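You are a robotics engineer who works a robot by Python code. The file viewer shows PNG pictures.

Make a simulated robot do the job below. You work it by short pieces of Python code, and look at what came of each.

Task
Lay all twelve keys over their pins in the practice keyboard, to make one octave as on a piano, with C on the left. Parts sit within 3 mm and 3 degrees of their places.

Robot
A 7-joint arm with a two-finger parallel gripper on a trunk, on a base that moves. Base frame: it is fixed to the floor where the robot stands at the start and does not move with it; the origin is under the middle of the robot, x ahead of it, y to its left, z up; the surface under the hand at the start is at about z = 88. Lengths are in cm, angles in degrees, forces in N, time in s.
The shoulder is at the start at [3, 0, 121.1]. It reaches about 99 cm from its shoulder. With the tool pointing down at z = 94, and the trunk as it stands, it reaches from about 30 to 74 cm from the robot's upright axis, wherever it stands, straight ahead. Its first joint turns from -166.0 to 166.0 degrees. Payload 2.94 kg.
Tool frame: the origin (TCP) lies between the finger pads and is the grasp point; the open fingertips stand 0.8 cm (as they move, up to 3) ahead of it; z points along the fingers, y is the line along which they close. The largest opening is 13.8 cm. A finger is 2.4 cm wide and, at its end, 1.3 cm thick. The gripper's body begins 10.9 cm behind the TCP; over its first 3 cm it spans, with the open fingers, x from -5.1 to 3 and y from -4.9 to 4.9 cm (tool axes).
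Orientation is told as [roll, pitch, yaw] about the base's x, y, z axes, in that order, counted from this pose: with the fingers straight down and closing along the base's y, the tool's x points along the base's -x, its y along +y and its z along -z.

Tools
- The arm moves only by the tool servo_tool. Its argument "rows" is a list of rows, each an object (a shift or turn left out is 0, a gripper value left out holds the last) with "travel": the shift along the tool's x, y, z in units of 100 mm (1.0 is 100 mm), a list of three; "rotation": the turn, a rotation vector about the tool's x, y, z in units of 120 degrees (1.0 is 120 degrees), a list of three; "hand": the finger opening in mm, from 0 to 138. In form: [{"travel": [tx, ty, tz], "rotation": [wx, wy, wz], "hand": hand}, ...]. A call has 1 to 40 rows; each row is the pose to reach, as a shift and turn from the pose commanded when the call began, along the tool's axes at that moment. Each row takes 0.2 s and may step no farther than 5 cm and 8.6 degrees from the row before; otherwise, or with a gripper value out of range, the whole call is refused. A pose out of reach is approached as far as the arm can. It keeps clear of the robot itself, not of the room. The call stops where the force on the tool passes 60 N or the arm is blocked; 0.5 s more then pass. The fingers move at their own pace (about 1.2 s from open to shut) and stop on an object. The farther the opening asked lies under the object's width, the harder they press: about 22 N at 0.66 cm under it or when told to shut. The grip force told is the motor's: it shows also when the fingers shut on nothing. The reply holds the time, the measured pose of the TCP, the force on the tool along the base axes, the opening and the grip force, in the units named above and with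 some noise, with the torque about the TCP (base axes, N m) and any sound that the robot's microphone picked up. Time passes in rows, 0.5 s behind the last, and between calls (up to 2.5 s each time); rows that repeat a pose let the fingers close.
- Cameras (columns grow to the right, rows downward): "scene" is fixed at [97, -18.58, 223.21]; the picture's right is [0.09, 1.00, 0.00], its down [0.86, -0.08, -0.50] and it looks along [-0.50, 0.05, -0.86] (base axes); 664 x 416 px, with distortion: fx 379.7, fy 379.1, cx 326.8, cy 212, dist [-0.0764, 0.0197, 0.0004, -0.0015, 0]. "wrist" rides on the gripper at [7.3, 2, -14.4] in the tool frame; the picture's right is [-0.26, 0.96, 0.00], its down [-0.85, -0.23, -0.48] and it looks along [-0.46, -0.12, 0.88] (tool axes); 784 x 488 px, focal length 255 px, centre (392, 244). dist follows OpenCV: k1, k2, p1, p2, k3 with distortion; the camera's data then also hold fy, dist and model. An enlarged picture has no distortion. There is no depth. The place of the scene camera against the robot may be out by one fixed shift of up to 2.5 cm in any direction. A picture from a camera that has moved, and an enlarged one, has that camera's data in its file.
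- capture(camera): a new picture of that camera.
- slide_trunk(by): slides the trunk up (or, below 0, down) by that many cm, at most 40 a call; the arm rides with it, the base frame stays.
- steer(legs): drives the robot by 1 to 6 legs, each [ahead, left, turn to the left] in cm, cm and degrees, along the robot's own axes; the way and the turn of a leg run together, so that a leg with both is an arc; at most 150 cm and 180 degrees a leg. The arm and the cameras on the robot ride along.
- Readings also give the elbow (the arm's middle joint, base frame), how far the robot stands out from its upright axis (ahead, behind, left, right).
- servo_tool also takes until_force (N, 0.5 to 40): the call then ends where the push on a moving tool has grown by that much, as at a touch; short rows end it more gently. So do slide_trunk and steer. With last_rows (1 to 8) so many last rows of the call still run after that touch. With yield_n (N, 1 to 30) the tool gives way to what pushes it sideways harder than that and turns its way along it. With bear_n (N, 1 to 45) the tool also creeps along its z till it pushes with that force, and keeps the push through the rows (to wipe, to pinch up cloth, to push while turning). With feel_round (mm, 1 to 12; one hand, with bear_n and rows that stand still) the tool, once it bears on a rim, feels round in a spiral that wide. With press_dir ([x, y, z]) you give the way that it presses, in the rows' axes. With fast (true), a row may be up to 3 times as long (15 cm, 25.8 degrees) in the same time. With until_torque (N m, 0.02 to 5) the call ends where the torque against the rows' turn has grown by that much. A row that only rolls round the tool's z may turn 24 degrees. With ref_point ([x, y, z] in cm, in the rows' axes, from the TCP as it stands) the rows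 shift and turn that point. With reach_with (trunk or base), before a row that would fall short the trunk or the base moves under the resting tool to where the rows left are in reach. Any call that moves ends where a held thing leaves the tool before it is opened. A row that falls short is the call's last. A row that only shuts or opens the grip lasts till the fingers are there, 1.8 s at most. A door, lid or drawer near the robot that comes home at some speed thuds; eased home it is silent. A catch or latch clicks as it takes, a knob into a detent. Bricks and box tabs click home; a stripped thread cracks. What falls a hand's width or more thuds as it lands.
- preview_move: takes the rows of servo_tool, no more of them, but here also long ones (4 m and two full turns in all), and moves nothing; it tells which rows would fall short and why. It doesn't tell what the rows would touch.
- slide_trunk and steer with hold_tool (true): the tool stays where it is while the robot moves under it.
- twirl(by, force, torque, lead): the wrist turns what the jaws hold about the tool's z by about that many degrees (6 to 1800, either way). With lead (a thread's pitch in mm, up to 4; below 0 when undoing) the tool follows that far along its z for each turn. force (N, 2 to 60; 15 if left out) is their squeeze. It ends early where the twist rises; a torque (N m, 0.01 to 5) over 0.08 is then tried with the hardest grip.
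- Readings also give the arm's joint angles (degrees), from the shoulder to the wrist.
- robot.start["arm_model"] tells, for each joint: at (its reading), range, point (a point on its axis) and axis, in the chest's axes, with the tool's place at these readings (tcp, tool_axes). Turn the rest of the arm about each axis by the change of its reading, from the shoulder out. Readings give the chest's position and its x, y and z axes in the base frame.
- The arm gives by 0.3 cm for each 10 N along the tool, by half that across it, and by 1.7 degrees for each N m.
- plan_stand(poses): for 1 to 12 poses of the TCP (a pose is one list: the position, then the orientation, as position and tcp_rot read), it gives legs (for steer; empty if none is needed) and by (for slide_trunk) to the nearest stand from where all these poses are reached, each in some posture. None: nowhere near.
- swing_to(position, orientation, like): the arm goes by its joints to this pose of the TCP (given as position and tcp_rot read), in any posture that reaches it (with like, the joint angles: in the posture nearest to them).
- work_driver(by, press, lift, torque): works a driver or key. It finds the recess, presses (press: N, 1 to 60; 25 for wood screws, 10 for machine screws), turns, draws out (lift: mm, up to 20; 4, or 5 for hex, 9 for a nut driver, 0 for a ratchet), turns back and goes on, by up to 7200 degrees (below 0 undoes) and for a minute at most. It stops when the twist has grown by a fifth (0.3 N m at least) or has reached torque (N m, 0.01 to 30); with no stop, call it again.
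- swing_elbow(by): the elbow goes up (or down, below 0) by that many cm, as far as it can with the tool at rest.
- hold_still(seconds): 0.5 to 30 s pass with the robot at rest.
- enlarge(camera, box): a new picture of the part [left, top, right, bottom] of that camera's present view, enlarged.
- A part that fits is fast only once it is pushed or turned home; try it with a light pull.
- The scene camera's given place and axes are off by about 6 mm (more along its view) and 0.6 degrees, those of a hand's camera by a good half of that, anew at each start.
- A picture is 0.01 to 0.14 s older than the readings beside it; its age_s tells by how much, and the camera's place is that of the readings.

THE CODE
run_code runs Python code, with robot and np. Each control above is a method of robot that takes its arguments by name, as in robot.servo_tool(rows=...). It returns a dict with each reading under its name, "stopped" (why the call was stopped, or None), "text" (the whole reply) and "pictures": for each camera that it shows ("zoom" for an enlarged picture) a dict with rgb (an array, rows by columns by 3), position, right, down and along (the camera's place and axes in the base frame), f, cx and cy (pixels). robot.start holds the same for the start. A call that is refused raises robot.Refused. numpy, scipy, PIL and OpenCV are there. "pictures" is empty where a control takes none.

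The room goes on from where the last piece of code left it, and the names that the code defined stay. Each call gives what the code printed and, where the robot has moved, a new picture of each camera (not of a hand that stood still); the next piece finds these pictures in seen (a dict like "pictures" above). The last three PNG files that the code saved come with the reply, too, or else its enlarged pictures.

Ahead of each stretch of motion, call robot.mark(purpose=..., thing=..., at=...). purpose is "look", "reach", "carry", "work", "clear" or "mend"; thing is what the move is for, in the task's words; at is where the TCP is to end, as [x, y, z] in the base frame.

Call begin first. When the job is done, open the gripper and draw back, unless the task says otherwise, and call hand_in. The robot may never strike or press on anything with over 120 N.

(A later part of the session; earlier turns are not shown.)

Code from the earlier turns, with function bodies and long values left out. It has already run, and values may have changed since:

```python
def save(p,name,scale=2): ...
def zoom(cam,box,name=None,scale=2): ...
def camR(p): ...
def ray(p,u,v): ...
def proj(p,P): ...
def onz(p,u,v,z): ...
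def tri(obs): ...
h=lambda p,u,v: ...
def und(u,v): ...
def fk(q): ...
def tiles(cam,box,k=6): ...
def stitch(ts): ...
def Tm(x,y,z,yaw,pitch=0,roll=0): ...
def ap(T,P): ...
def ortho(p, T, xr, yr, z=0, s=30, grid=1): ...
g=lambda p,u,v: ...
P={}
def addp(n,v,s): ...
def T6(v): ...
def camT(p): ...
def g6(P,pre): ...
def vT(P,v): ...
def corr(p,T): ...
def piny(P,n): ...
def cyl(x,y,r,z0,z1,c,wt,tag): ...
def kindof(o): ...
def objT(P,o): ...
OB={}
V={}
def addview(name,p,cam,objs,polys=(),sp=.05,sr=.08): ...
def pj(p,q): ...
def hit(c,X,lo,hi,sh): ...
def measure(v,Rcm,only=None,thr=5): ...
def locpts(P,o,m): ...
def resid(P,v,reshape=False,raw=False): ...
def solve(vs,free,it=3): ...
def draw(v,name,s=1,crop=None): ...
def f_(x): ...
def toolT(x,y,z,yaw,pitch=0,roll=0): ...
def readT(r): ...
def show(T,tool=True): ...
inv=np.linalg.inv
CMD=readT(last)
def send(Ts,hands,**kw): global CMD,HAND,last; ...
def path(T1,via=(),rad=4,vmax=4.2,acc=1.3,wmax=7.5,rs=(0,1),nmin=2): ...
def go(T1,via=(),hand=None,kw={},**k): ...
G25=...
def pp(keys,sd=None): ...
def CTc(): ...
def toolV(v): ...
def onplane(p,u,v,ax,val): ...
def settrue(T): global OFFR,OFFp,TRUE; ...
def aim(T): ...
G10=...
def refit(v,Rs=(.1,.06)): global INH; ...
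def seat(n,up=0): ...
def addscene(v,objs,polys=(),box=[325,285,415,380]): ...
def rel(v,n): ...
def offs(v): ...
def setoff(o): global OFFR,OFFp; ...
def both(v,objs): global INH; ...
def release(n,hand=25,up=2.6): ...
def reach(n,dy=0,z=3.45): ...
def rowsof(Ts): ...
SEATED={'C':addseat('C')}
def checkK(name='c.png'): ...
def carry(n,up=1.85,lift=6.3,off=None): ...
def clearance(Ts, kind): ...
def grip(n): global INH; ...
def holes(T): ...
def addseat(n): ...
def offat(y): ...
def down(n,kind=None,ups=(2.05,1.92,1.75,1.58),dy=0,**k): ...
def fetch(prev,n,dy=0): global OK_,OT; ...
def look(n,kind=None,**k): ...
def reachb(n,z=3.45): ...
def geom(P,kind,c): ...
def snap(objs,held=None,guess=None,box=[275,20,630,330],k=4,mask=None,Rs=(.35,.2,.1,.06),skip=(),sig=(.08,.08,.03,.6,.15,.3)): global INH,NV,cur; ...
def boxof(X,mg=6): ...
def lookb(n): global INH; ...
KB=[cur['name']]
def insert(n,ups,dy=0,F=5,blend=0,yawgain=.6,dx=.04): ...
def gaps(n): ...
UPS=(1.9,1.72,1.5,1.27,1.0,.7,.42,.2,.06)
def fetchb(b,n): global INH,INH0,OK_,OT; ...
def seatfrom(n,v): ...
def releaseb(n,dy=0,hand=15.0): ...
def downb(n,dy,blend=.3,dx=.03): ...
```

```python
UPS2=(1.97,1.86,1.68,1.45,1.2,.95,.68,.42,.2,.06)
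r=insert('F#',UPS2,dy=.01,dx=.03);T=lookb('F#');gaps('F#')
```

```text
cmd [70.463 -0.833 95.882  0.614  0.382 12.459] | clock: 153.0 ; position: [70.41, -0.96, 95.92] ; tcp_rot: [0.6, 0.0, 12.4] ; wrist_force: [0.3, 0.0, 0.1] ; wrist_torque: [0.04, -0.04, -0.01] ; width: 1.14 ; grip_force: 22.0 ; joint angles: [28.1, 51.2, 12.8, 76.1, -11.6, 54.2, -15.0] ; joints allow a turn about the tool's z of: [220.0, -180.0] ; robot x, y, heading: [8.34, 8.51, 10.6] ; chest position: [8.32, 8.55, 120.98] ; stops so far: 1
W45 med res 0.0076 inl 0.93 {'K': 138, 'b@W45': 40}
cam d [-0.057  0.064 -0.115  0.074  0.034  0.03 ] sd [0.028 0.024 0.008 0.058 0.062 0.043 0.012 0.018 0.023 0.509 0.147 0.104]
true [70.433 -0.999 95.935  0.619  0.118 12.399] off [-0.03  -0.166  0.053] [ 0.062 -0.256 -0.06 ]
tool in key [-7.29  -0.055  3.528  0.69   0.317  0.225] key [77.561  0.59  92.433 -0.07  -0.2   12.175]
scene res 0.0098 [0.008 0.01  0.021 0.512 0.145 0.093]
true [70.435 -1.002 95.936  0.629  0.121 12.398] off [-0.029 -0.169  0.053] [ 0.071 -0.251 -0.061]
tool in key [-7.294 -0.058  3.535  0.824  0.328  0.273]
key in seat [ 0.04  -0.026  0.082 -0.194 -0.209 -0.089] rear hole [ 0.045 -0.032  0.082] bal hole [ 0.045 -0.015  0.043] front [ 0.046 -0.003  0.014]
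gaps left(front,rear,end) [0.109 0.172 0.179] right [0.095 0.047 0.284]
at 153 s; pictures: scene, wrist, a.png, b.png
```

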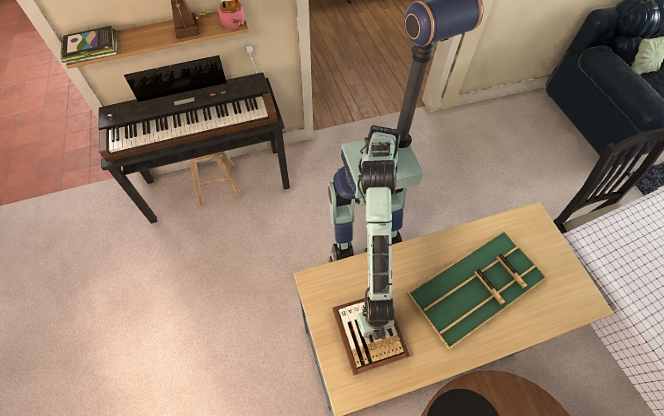

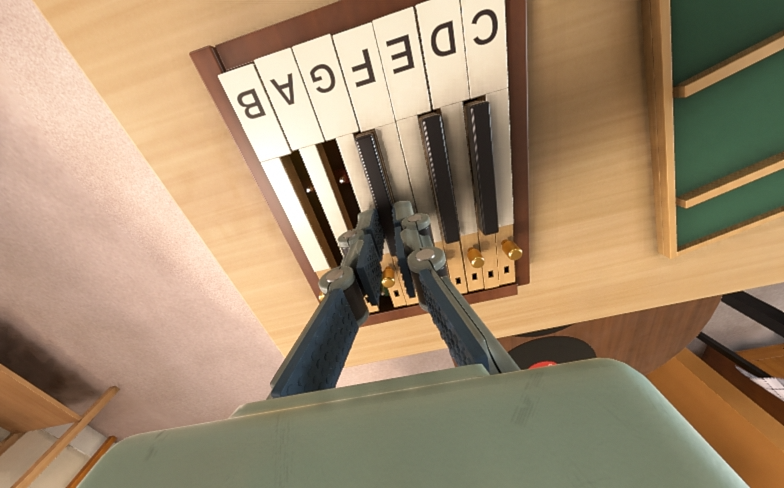

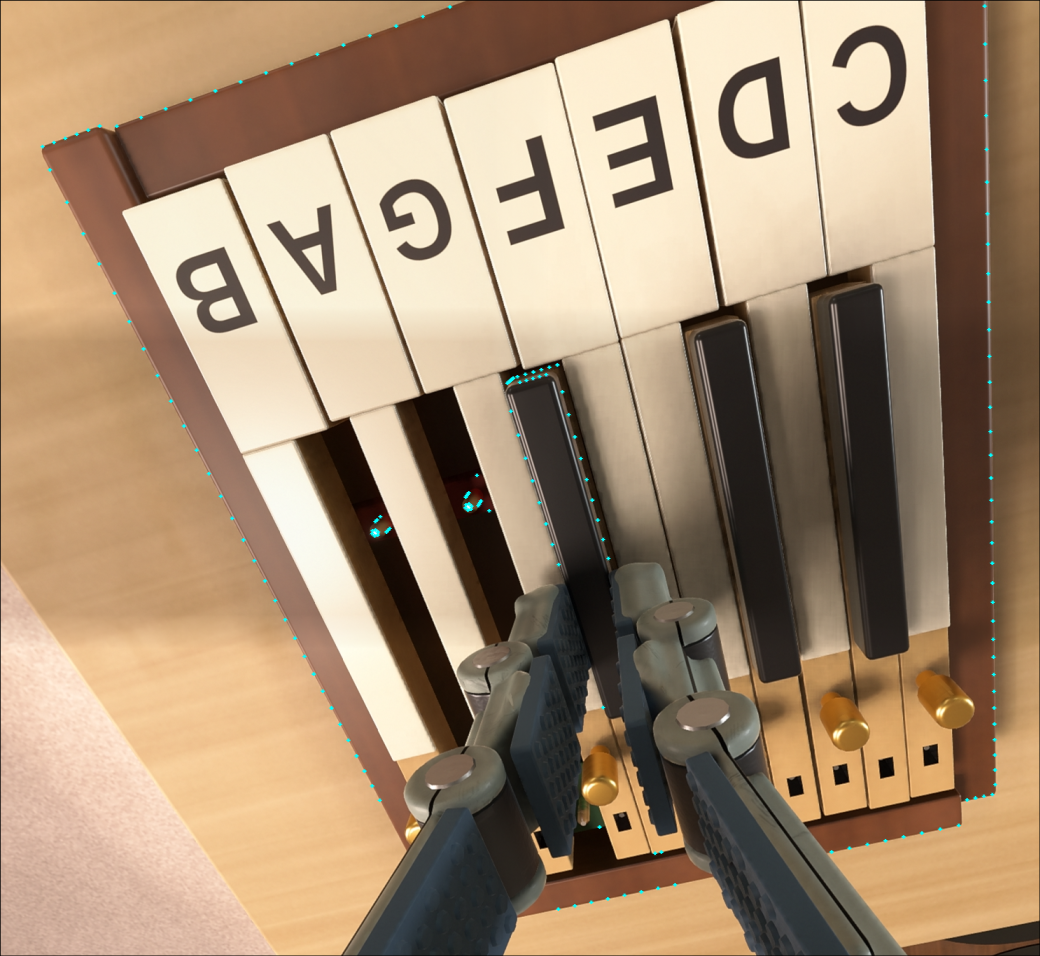

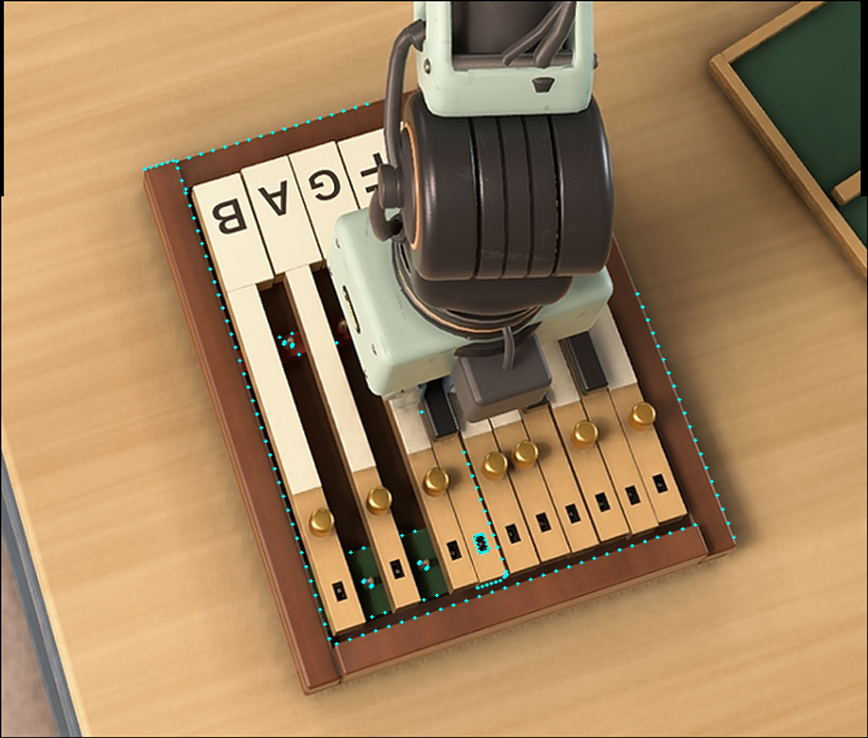

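```python
releaseb('F#',hand=18)
fetchb('b4','G#')
```

```text
cmd [70.463 -0.833 98.282  0.614  0.382 12.459] | clock: 155.0 ; position: [70.32, -0.88, 98.47] ; tcp_rot: [0.7, 0.3, 12.3] ; wrist_force: [0.2, -1.3, -0.4] ; wrist_torque: [0.03, 0.02, 0.0] ; width: 1.75 ; grip_force: 0.0 ; joint angles: [28.4, 49.1, 13.0, 75.6, -11.1, 57.1, -15.4] ; joints allow a turn about the tool's z of: [220.0, -180.0] ; robot x, y, heading: [8.34, 8.51, 10.6] ; chest position: [8.34, 8.55, 120.98] ; stops so far: 1
cmd [55.506 45.597 94.996  0.06   0.021 26.744] | clock: 159.3 ; position: [55.6, 45.57, 95.05] ; tcp_rot: [0.2, 0.0, 26.4] ; wrist_force: [-0.7, -0.1, 0.4] ; wrist_torque: [-0.02, 0.03, 0.0] ; width: 2.48 ; grip_force: 0.1 ; joint angles: [-17.4, 48.9, 17.6, 83.8, -17.1, 49.9, 24.6] ; joints allow a turn about the tool's z of: [190.0, -220.0] ; robot x, y, heading: [8.35, 8.51, 10.6] ; chest position: [8.46, 8.55, 121.11] ; stops so far: 1
W46 med res 0.0080 inl 0.88 {'b4': 107, 'b5': 129}
cam d [-0.02   0.047 -0.091  0.104 -0.003 -0.054] sd [0.022 0.028 0.011 0.07  0.058 0.03 ]
true [55.785 45.547 95.017  0.218  0.062 26.497] off [ 0.279 -0.05   0.021] [ 0.123  0.108 -0.247]
tool in key [-7.214  0.131  3.397  0.218  0.062 -0.062]
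frame moved by [0.002 0.017 0.018]
C [-0.009 -0.069  0.09  -0.007 -0.015 -0.164]
D [-0.022  0.023  0.091 -0.037 -0.014  0.12 ]
E [ 0.007  0.043  0.092 -0.031 -0.005  0.295]
F [ 0.055  0.002  0.093 -0.024  0.007  0.152]
G [-0.05   0.008  0.092  0.036 -0.002  0.106]
A [-0.045 -0.048  0.091 -0.001 -0.004 -0.14 ]
B [ 0.077 -0.037  0.092 -0.011 -0.003 -0.004]
C# [ 0.098 -0.003  0.09   0.003 -0.005  0.338]
D# [ 0.048  0.01   0.09   0.041 -0.009  0.646]
F# [-0.002 -0.048  0.09   0.016  0.     0.337]
cmd [55.565 45.48  94.996  0.06   0.021 26.744] | clock: 160.2 ; position: [55.65, 45.39, 95.15] ; tcp_rot: [0.2, 0.0, 26.4] ; wrist_force: [-0.2, -0.1, 0.3] ; wrist_torque: [0.02, -0.01, 0.03] ; width: 1.15 ; grip_force: 22.1 ; joint angles: [-17.2, 48.7, 17.6, 84.2, -17.1, 49.7, 24.4] ; joints allow a turn about the tool's z of: [190.0, -220.0] ; robot x, y, heading: [8.34, 8.51, 10.6] ; chest position: [8.45, 8.56, 121.11] ; stops so far: 1
W47 med res 0.0078 inl 1.00 {'b@W47': 43}
cam d [ 0.003  0.02  -0.018 -0.003  0.012  0.009] sd [0.078 0.078 0.093 0.116 0.115 0.118 0.073 0.078 0.03  0.453 0.15  0.301]
true [55.669 45.41  95.05   0.264 -0.027 26.4  ] off [ 0.104 -0.07   0.054] [ 0.204  0.049 -0.344]
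tool in key [-7.193 -0.049  3.426  0.454  0.065  0.104] key [62.105 48.633 91.636 -0.19  -0.092 26.296]
[10.224 10.224 10.292 11.185 14.094 17.294 20.519 22.123 18.898 15.704 12.562  9.525  6.735  3.742  2.435  2.433  2.421  2.184  1.579  1.117  0.818  0.62
  0.522]
cmd [71.082 -3.324 99.875  0.402  0.207 12.458] | clock: 165.1 ; position: [70.92, -3.53, 99.94] ; tcp_rot: [0.1, -0.1, 12.2] ; wrist_force: [-0.2, 0.3, -0.9] ; wrist_torque: [-0.04, 0.0, 0.03] ; width: 1.15 ; grip_force: 21.9 ; joint angles: [29.7, 48.9, 12.2, 73.1, -10.6, 59.0, -17.9] ; joints allow a turn about the tool's z of: [220.0, -180.0] ; robot x, y, heading: [8.34, 8.51, 10.6] ; chest position: [8.45, 8.56, 121.11] ; stops so far: 1
W48 med res 0.0069 inl 0.95 {'K': 126, 'b@W48': 49}
cam d [ 0.012 -0.025 -0.169  0.176  0.049  0.002] sd [0.038 0.031 0.014 0.069 0.072 0.048 0.016 0.025 0.03  0.377 0.149 0.122]
true [70.82  -3.575 99.919  0.133  0.031 12.428] off [-0.262 -0.251  0.044] [-0.225 -0.229 -0.029]
tool in key [-7.19  -0.064  3.423  0.583  0.059  0.228] key [77.842 -2.019 96.499 -0.45  -0.029 12.2  ]
scene res 0.0113 [0.013 0.009 0.028 0.356 0.146 0.087]
true [70.821 -3.587 99.915  0.176  0.027 12.418] off [-0.261 -0.262  0.04 ] [-0.182 -0.225 -0.039]
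tool in key [-7.19  -0.06   3.429  0.624  0.053  0.295]
key in seat [-0.244 -0.071  4.144 -0.447 -0.029 -0.091] rear hole [-0.243 -0.083  4.144] bal hole [-0.243 -0.066  4.139] front [-0.243 -0.054  4.135]
gaps left(front,rear,end) [ 0.164  0.219 -0.006] right [ 0.05   0.058 -0.013]
at 165 s; pictures: scene, wrist, c.png, a.png, b.png
```

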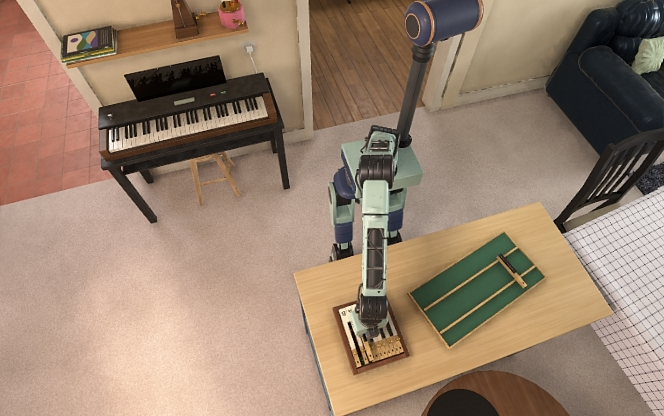

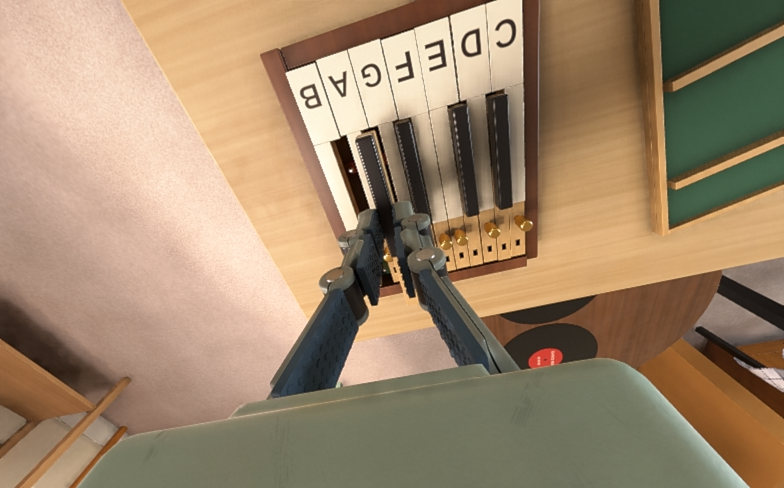

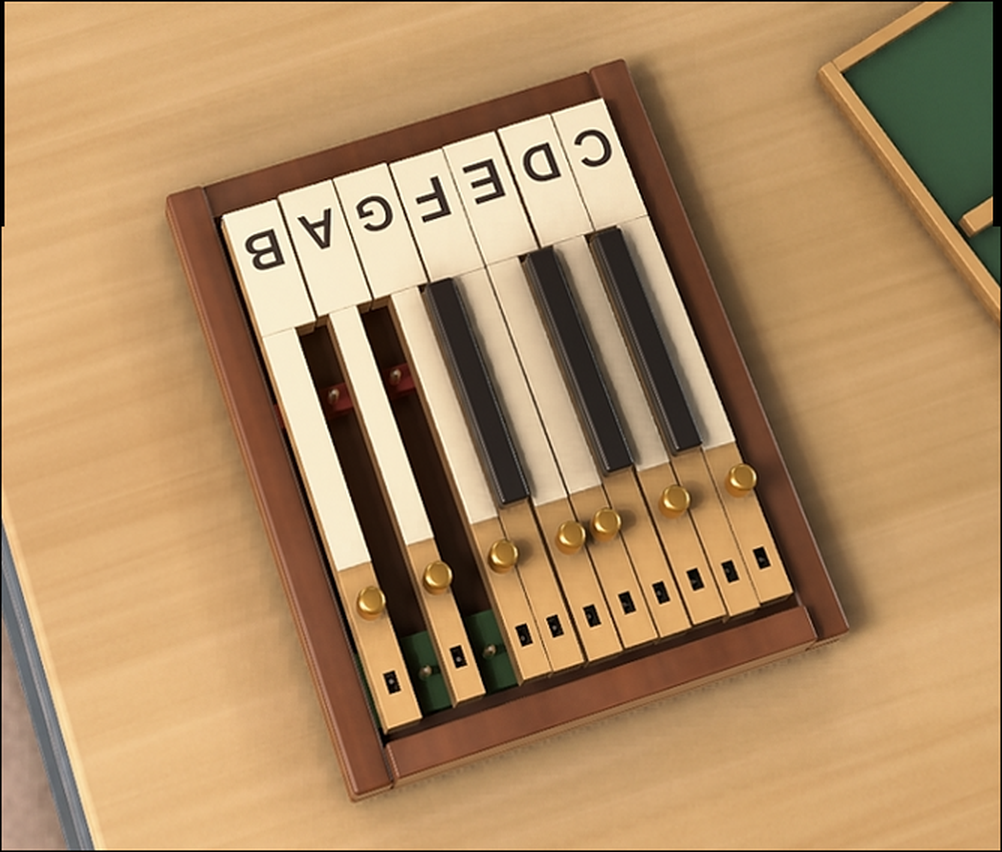

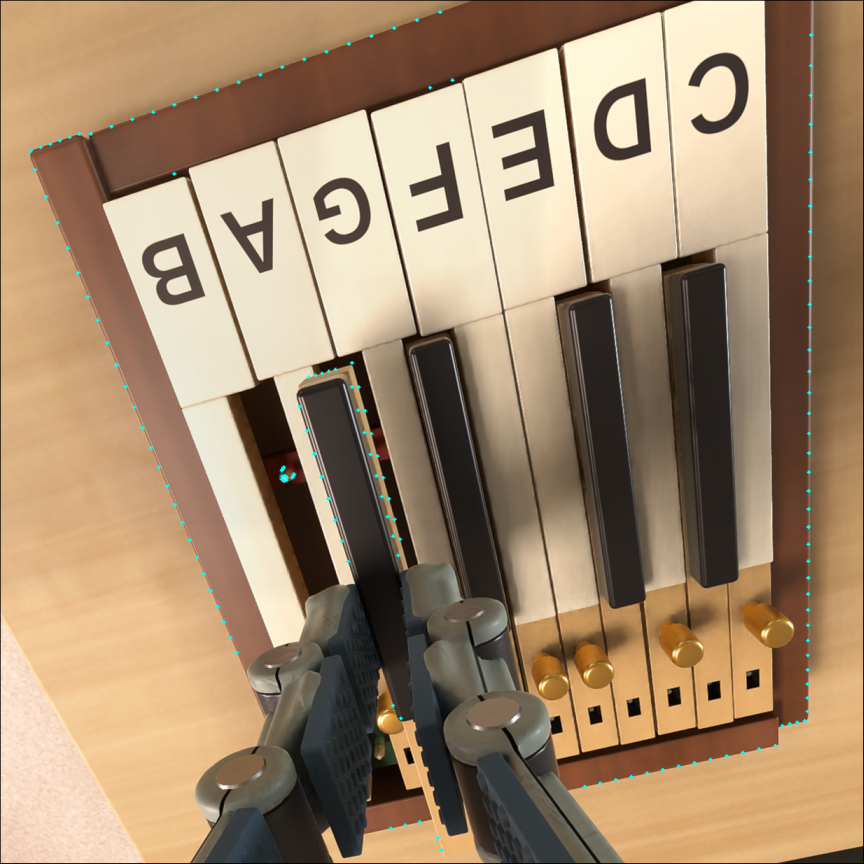

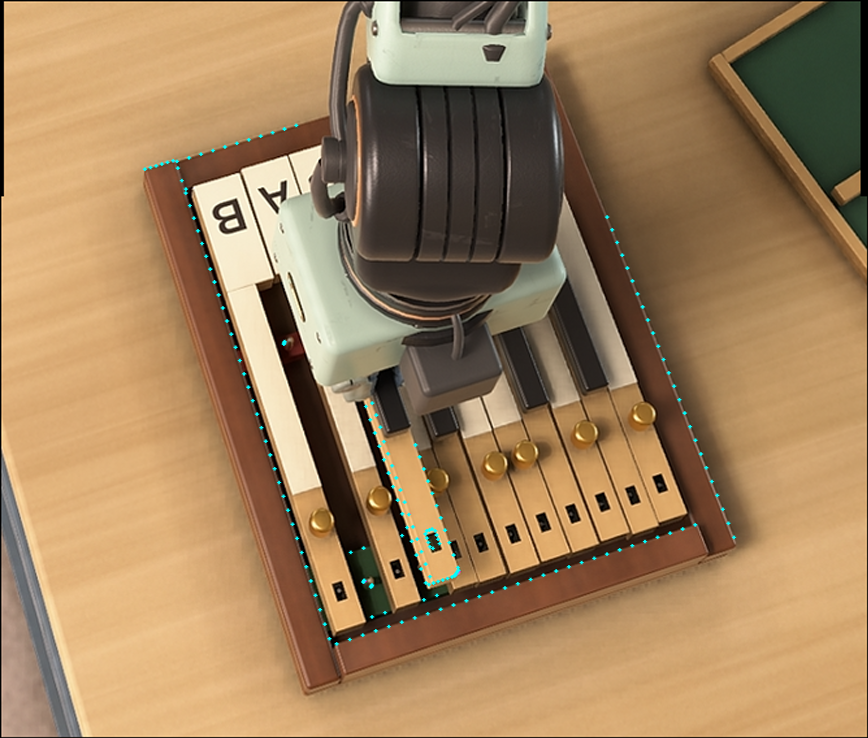

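```python
downb('G#',-.025,blend=.4,dx=0)
```

```text
cmd [71.237 -3.255 97.732  0.402  0.207 12.458] | clock: 167.0 ; position: [71.1, -3.3, 97.78] ; tcp_rot: [0.1, -0.1, 12.2] ; wrist_force: [-0.8, 0.3, -0.2] ; wrist_torque: [0.0, 0.01, 0.01] ; width: 1.15 ; grip_force: 22.0 ; joint angles: [29.3, 51.0, 11.8, 72.8, -10.8, 57.2, -17.7] ; joints allow a turn about the tool's z of: [220.0, -180.0] ; robot x, y, heading: [8.35, 8.51, 10.6] ; chest position: [8.45, 8.56, 121.11] ; stops so far: 1
W49 med res 0.0057 inl 0.98 {'K': 116, 'b@W49': 49}
cam d [-0.044 -0.022 -0.047  0.057 -0.008  0.061] sd [0.034 0.027 0.012 0.064 0.068 0.045 0.014 0.021 0.03  0.372 0.148 0.104]
true [71.146 -3.453 97.821  0.155  0.037 12.396] off [-0.09  -0.197  0.088] [-0.205 -0.219 -0.062]
tool in key [-7.188 -0.06   3.423  0.581  0.059  0.242] key [78.167 -1.905 94.4   -0.426 -0.024 12.154]
scene res 0.0102 [0.012 0.009 0.027 0.355 0.145 0.077]
true [71.146 -3.458 97.819  0.178  0.034 12.391] off [-0.09  -0.203  0.087] [-0.182 -0.217 -0.066]
tool in key [-7.188 -0.057  3.429  0.597  0.058  0.27 ]
key in seat [ 0.099 -0.015  2.048 -0.418 -0.026 -0.094] rear hole [ 0.099 -0.026  2.048] bal hole [ 0.099 -0.009  2.043] front [0.099 0.004 2.039]
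gaps left(front,rear,end) [0.108 0.164 0.337] right [0.108 0.116 0.329]
cmd [71.141 -3.285 95.747  0.402  0.207 12.458] | clock: 169.1 ; position: [71.01, -3.21, 95.89] ; tcp_rot: [0.4, 0.0, 12.3] ; wrist_force: [-0.3, -2.3, 0.6] ; wrist_torque: [-0.09, 0.04, 0.02] ; width: 1.15 ; grip_force: 22.1 ; joint angles: [29.3, 52.7, 11.6, 73.1, -10.8, 55.4, -17.7] ; joints allow a turn about the tool's z of: [220.0, -180.0] ; robot x, y, heading: [8.35, 8.51, 10.6] ; chest position: [8.43, 8.54, 121.11] ; stops so far: 1
W50 med res 0.0045 inl 0.98 {'K': 112, 'b@W50': 39}
cam d [-0.067 -0.046  0.036  0.19  -0.017 -0.019] sd [0.028 0.024 0.009 0.058 0.062 0.043 0.014 0.019 0.029 0.539 0.149 0.108]
true [70.998 -3.44  95.872  0.382  0.093 12.418] off [-0.144 -0.155  0.124] [ 0.005 -0.116 -0.04 ]
tool in key [-7.193 -0.037  3.421  0.448  0.065  0.214] key [78.02  -1.887 92.447 -0.066  0.027 12.204]
scene res 0.0107 [0.012 0.009 0.027 0.536 0.146 0.086]
true [71.    -3.442 95.871  0.394  0.101 12.413] off [-0.141 -0.158  0.124] [ 0.015 -0.105 -0.045]
tool in key [-7.196 -0.038  3.43   0.502  0.091  0.215]
key in seat [-0.035  0.04   0.094 -0.108  0.009 -0.018] rear hole [-0.035  0.037  0.094] bal hole [-0.035  0.04   0.096] front [-0.035  0.043  0.097]
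gaps left(front,rear,end) [0.063 0.1   0.201] right [0.154 0.181 0.195]
at 169 s; pictures: scene, wrist, a.png, b.png
```

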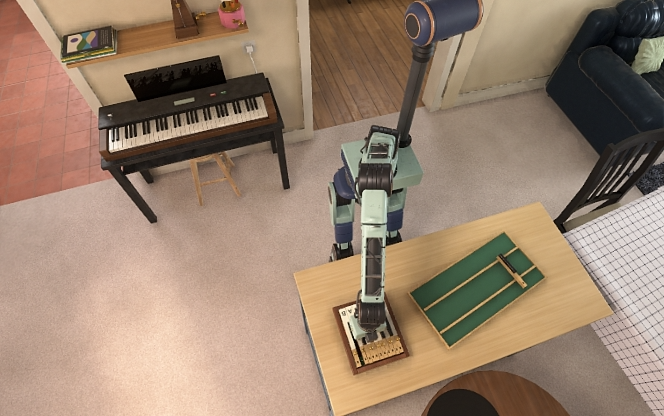

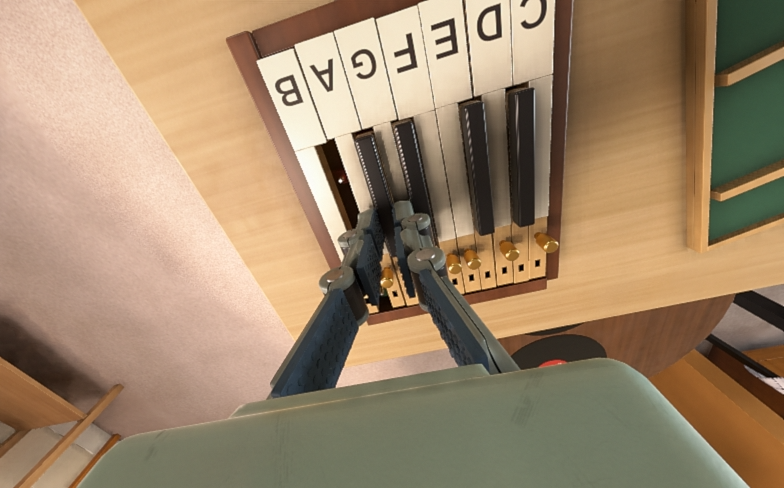

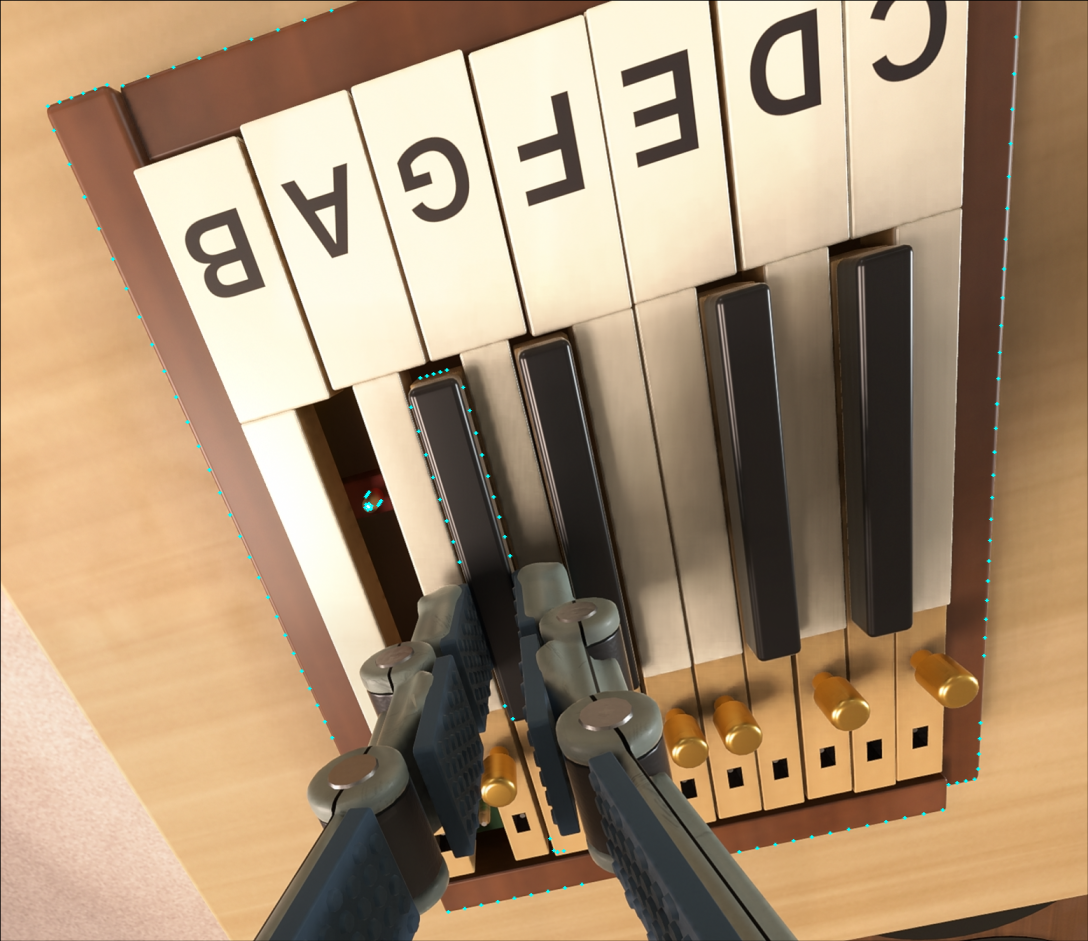

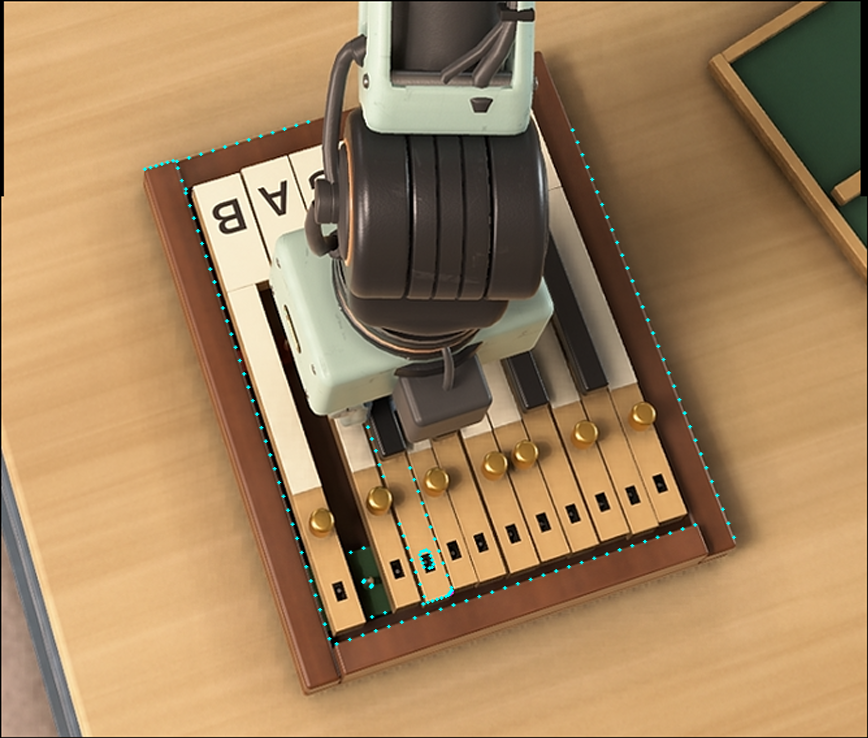

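```python
def opennarrow(n,dy):
    T1=CMD@Tm(0,dy,0,0);T1[2,3]+=2.4
    robot.mark(purpose='clear',thing=n+' key',at=T1[:3,3].tolist())
    seatfrom(n,cur)
    r=send([CMD@Tm(0,dy*.7,0,0),CMD@Tm(0,dy,0,0)],[0,15.0])
    fz=zoom('wrist',[335,165,465,246],'a.png',1.4)
    objs=['K']+list(SEATED.values());X=ap(objT(P,'K'),[[x,y,z] for x in (-20.3,3.3) for y in (-10,10) for z in (0,1.4)])
    v=snap(objs,box=boxof(X),skip=list(SEATED.values()),mask=G10+G25[:2]);print('pads centre in seat',ap(inv(seat(n))@TRUE,[0,0,2.5]))
opennarrow('G#',-.14)
```

```text
cmd [71.171 -3.421 95.746  0.402  0.207 12.458] | clock: 170.1 ; position: [71.21, -3.51, 95.82] ; tcp_rot: [0.4, 0.0, 12.4] ; wrist_force: [0.1, 0.2, -0.1] ; wrist_torque: [0.04, -0.01, 0.02] ; width: 1.46 ; grip_force: 0.0 ; joint angles: [29.4, 53.0, 11.7, 72.7, -10.8, 55.6, -18.0] ; joints allow a turn about the tool's z of: [220.0, -180.0] ; robot x, y, heading: [8.35, 8.51, 10.6] ; chest position: [8.44, 8.55, 121.11] ; stops so far: 1
W51 med res 0.0056 inl 0.99 {'K': 107}
cam d [ 0.007 -0.043 -0.109  0.096 -0.005 -0.001] sd [0.028 0.024 0.01  0.058 0.062 0.043]
true [71.118 -3.588 95.797  0.479  0.099 12.436] off [-0.053 -0.167  0.051] [ 0.098 -0.089 -0.022]
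pads centre in seat [-7.15  -0.136  0.952]
at 170 s; pictures: scene, wrist, a.png
```

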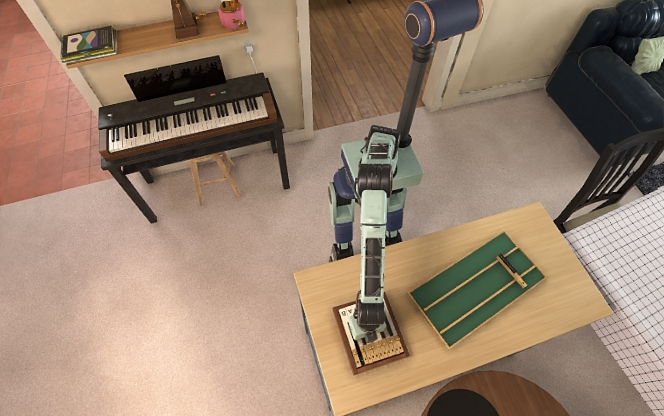

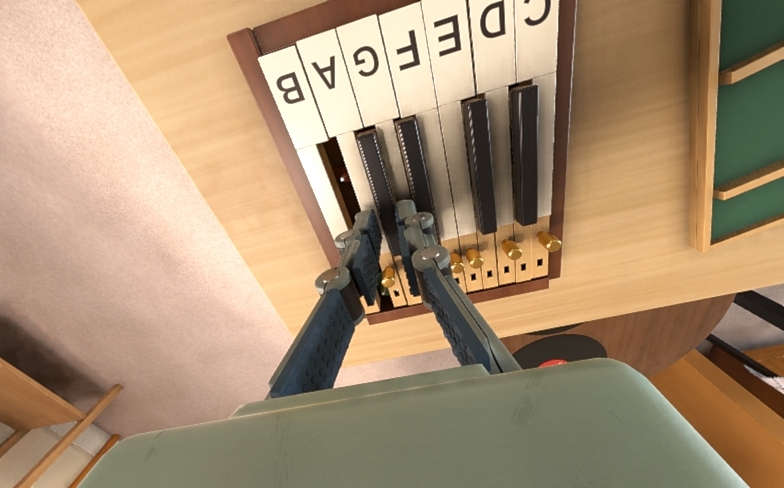

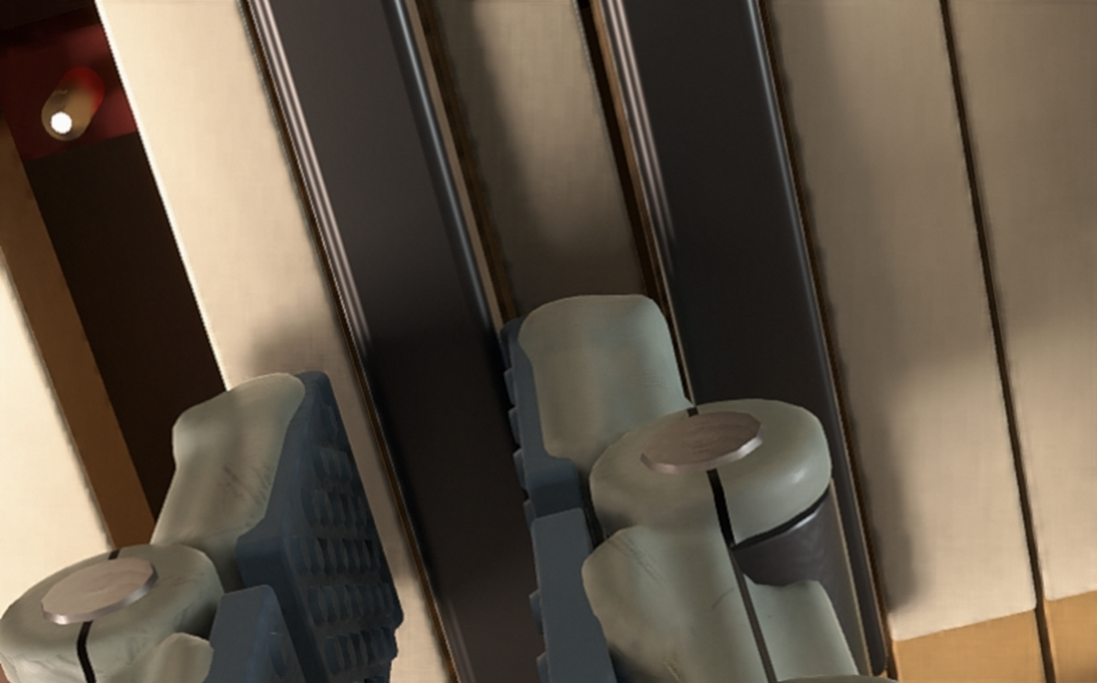

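```python
def rise(dy=0,ups=(.15,.45,.9,1.45,1.95,2.27,2.4)):
    Ts=[]
    for u in ups:
        T=CMD@Tm(0,dy,0,0);T[2,3]+=u;Ts.append(T)
    return send(Ts,[None]*len(Ts))
rise(.02)
p=zoom('wrist',[330,95,560,238],'d.png',1.4)
```

```text
cmd [71.167 -3.402 98.146  0.402  0.207 12.458] | clock: 171.6 ; position: [71.11, -3.4, 98.18] ; tcp_rot: [0.4, 0.0, 12.4] ; wrist_force: [-0.5, 0.4, 0.5] ; wrist_torque: [0.0, 0.0, 0.0] ; width: 1.46 ; grip_force: 0.1 ; joint angles: [29.5, 50.9, 11.9, 72.4, -10.4, 57.9, -18.2] ; joints allow a turn about the tool's z of: [220.0, -180.0] ; robot x, y, heading: [8.34, 8.51, 10.6] ; chest position: [8.44, 8.56, 121.11] ; stops so far: 1
at 172 s; pictures: scene, wrist, d.png
```

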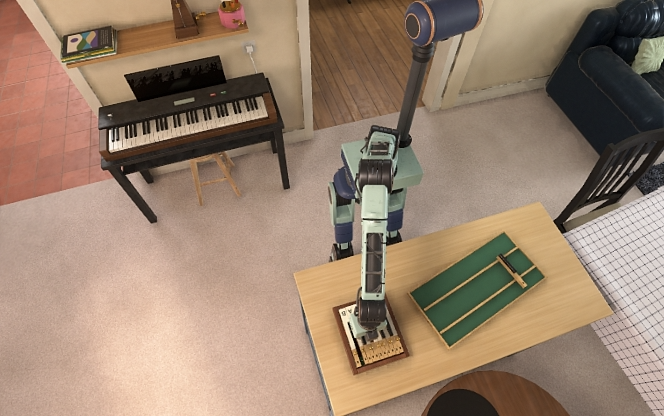

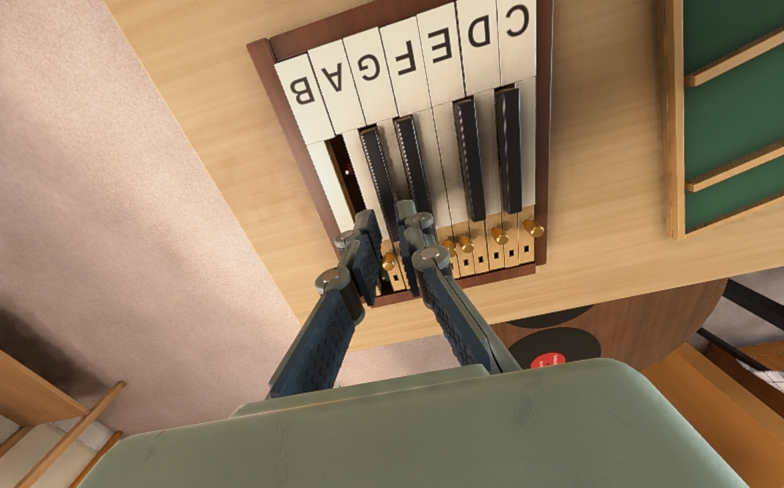

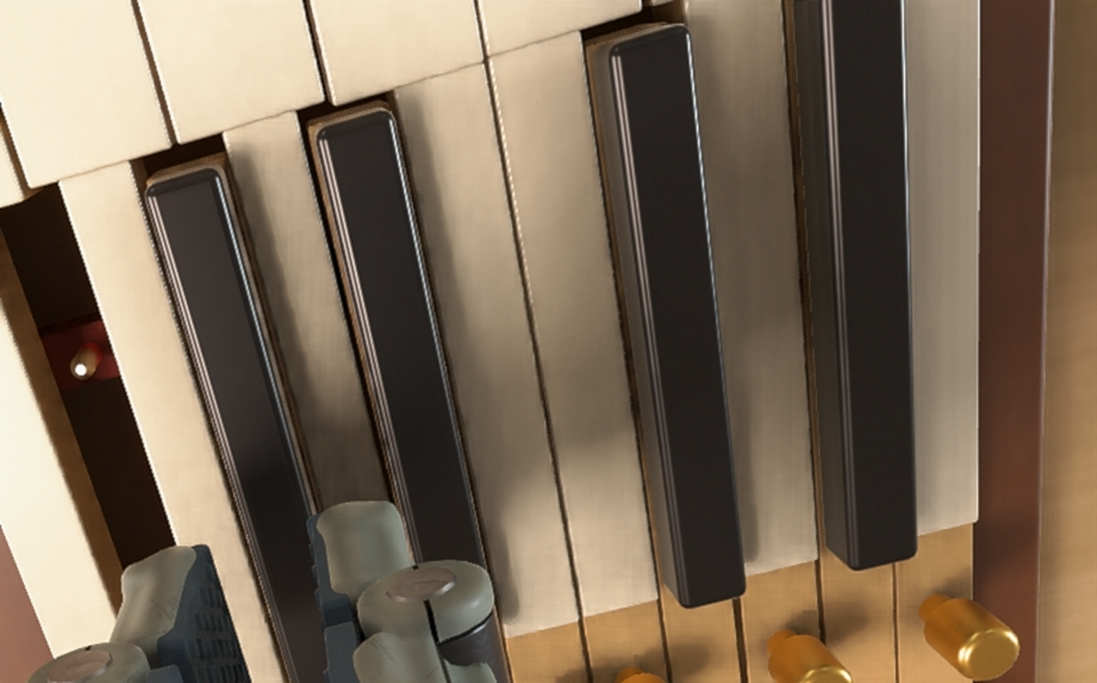

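```python
fetchb('b5','A#')
```

```text
cmd [50.204 55.996 95.024  0.005  0.005 26.743] | clock: 176.6 ; position: [50.38, 55.85, 95.05] ; tcp_rot: [0.2, 0.0, 26.4] ; wrist_force: [-0.8, -0.4, -0.6] ; wrist_torque: [-0.01, -0.02, 0.06] ; width: 2.49 ; grip_force: 0.0 ; joint angles: [-29.8, 53.9, 16.8, 73.8, -16.4, 54.6, 33.7] ; joints allow a turn about the tool's z of: [180.0, -230.0] ; robot x, y, heading: [8.34, 8.51, 10.6] ; chest position: [8.45, 8.56, 121.15] ; stops so far: 1
W52 med res 0.0074 inl 0.93 {'b5': 103}
cam d [-0.174  0.046  0.03   0.028 -0.038 -0.063] sd [0.036 0.039 0.017 0.1   0.099 0.063]
true [50.529 55.834 94.903  0.115 -0.099 26.502] off [ 0.324 -0.162 -0.121] [ 0.145 -0.044 -0.241]
tool in key [-7.319  0.006  3.282  0.115 -0.099 -0.041]
frame moved by [0.003 0.014 0.014]
C [-0.009 -0.067  0.091 -0.008 -0.014 -0.161]
D [-0.022  0.026  0.091 -0.037 -0.014  0.123]
E [ 0.007  0.046  0.092 -0.031 -0.005  0.301]
F [ 0.055  0.006  0.093 -0.019  0.005  0.162]
G [-0.049  0.005  0.092 -0.012  0.     0.105]
A [-0.045 -0.048  0.091  0.019 -0.005 -0.123]
B [ 0.078 -0.035  0.092 -0.008 -0.004 -0.002]
C# [ 0.098 -0.     0.09   0.003 -0.005  0.352]
D# [ 0.048  0.012  0.09   0.04  -0.009  0.651]
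F# [0.021 0.012 0.091 0.014 0.    0.434]
G# [-0.042  0.02   0.091  0.022  0.004  0.405]
cmd [50.204 55.996 95.024  0.005  0.005 26.743] | clock: 177.4 ; position: [50.38, 55.84, 95.04] ; tcp_rot: [0.2, 0.0, 26.4] ; wrist_force: [0.3, 0.2, -0.2] ; mean force: [0.22, 0.05, -0.04] ; wrist_torque: [0.0, -0.03, 0.02] ; width: 1.17 ; grip_force: 22.3 ; joint angles: [-29.8, 53.9, 16.7, 73.8, -16.4, 54.5, 33.7] ; joints allow a turn about the tool's z of: [180.0, -230.0] ; robot x, y, heading: [8.34, 8.51, 10.6] ; chest position: [8.44, 8.56, 121.15] ; stops so far: 1
W53 med res 0.0094 inl 0.88 {'b@W53': 42}
cam d [ 0.005  0.015 -0.031  0.012  0.017 -0.003] sd [0.078 0.078 0.093 0.114 0.114 0.118 0.073 0.078 0.03  0.441 0.147 0.29 ]
true [50.442 56.013 94.937  0.177 -0.142 26.472] off [ 0.238  0.017 -0.087] [ 0.219 -0.055 -0.272]
tool in key [-7.318 -0.065  3.322  0.525 -0.061  0.313] key [56.995 59.281 91.625 -0.348 -0.083 26.158]
[48.835 48.835 48.828 46.496 43.163 39.831 36.505 33.187 29.879 26.581 23.295 20.026 16.785 13.591 10.486  7.582  4.555  2.572  2.558  2.557  2.545  2.274
  1.591  1.107  0.807  0.607  0.507]
cmd [71.575 -5.844 99.769  0.594  0.133 12.589] | clock: 183.0 ; position: [71.53, -6.04, 99.9] ; tcp_rot: [0.4, -0.2, 12.4] ; wrist_force: [-0.9, -0.3, -0.6] ; wrist_torque: [-0.01, 0.01, -0.03] ; width: 1.17 ; grip_force: 21.8 ; joint angles: [31.4, 50.9, 11.7, 69.3, -9.8, 60.8, -20.9] ; joints allow a turn about the tool's z of: [220.0, -170.0] ; robot x, y, heading: [8.34, 8.51, 10.6] ; chest position: [8.45, 8.43, 120.95] ; stops so far: 1
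W54 med res 0.0066 inl 0.91 {'K': 107, 'b@W54': 47}
cam d [-0.029 -0.096 -0.064  0.165  0.03  -0.06 ] sd [0.038 0.032 0.015 0.066 0.072 0.05  0.016 0.025 0.03  0.367 0.147 0.124]
true [71.468 -6.026 99.857  0.455 -0.087 12.451] off [-0.107 -0.183  0.088] [-0.089 -0.245 -0.138]
tool in key [-7.33  -0.072  3.315  0.667 -0.121  0.314] key [78.62  -4.427 96.538 -0.212  0.033 12.137]
scene res 0.0108 [0.009 0.009 0.027 0.347 0.145 0.085]
true [71.464 -6.034 99.854  0.479 -0.104 12.449] off [-0.111 -0.19   0.085] [-0.061 -0.256 -0.14 ]
tool in key [-7.325 -0.067  3.316  0.768 -0.115  0.471]
key in seat [-0.001 -0.023  4.191 -0.289  0.009 -0.238] rear hole [-0.001 -0.031  4.191] bal hole [-0.001  0.013  4.193] front [-0.001  0.046  4.194]
gaps left(front,rear,end) [0.074 0.107 0.236] right [0.161 0.097 0.107]
at 183 s; pictures: scene, wrist, c.png, a.png, b.png
```

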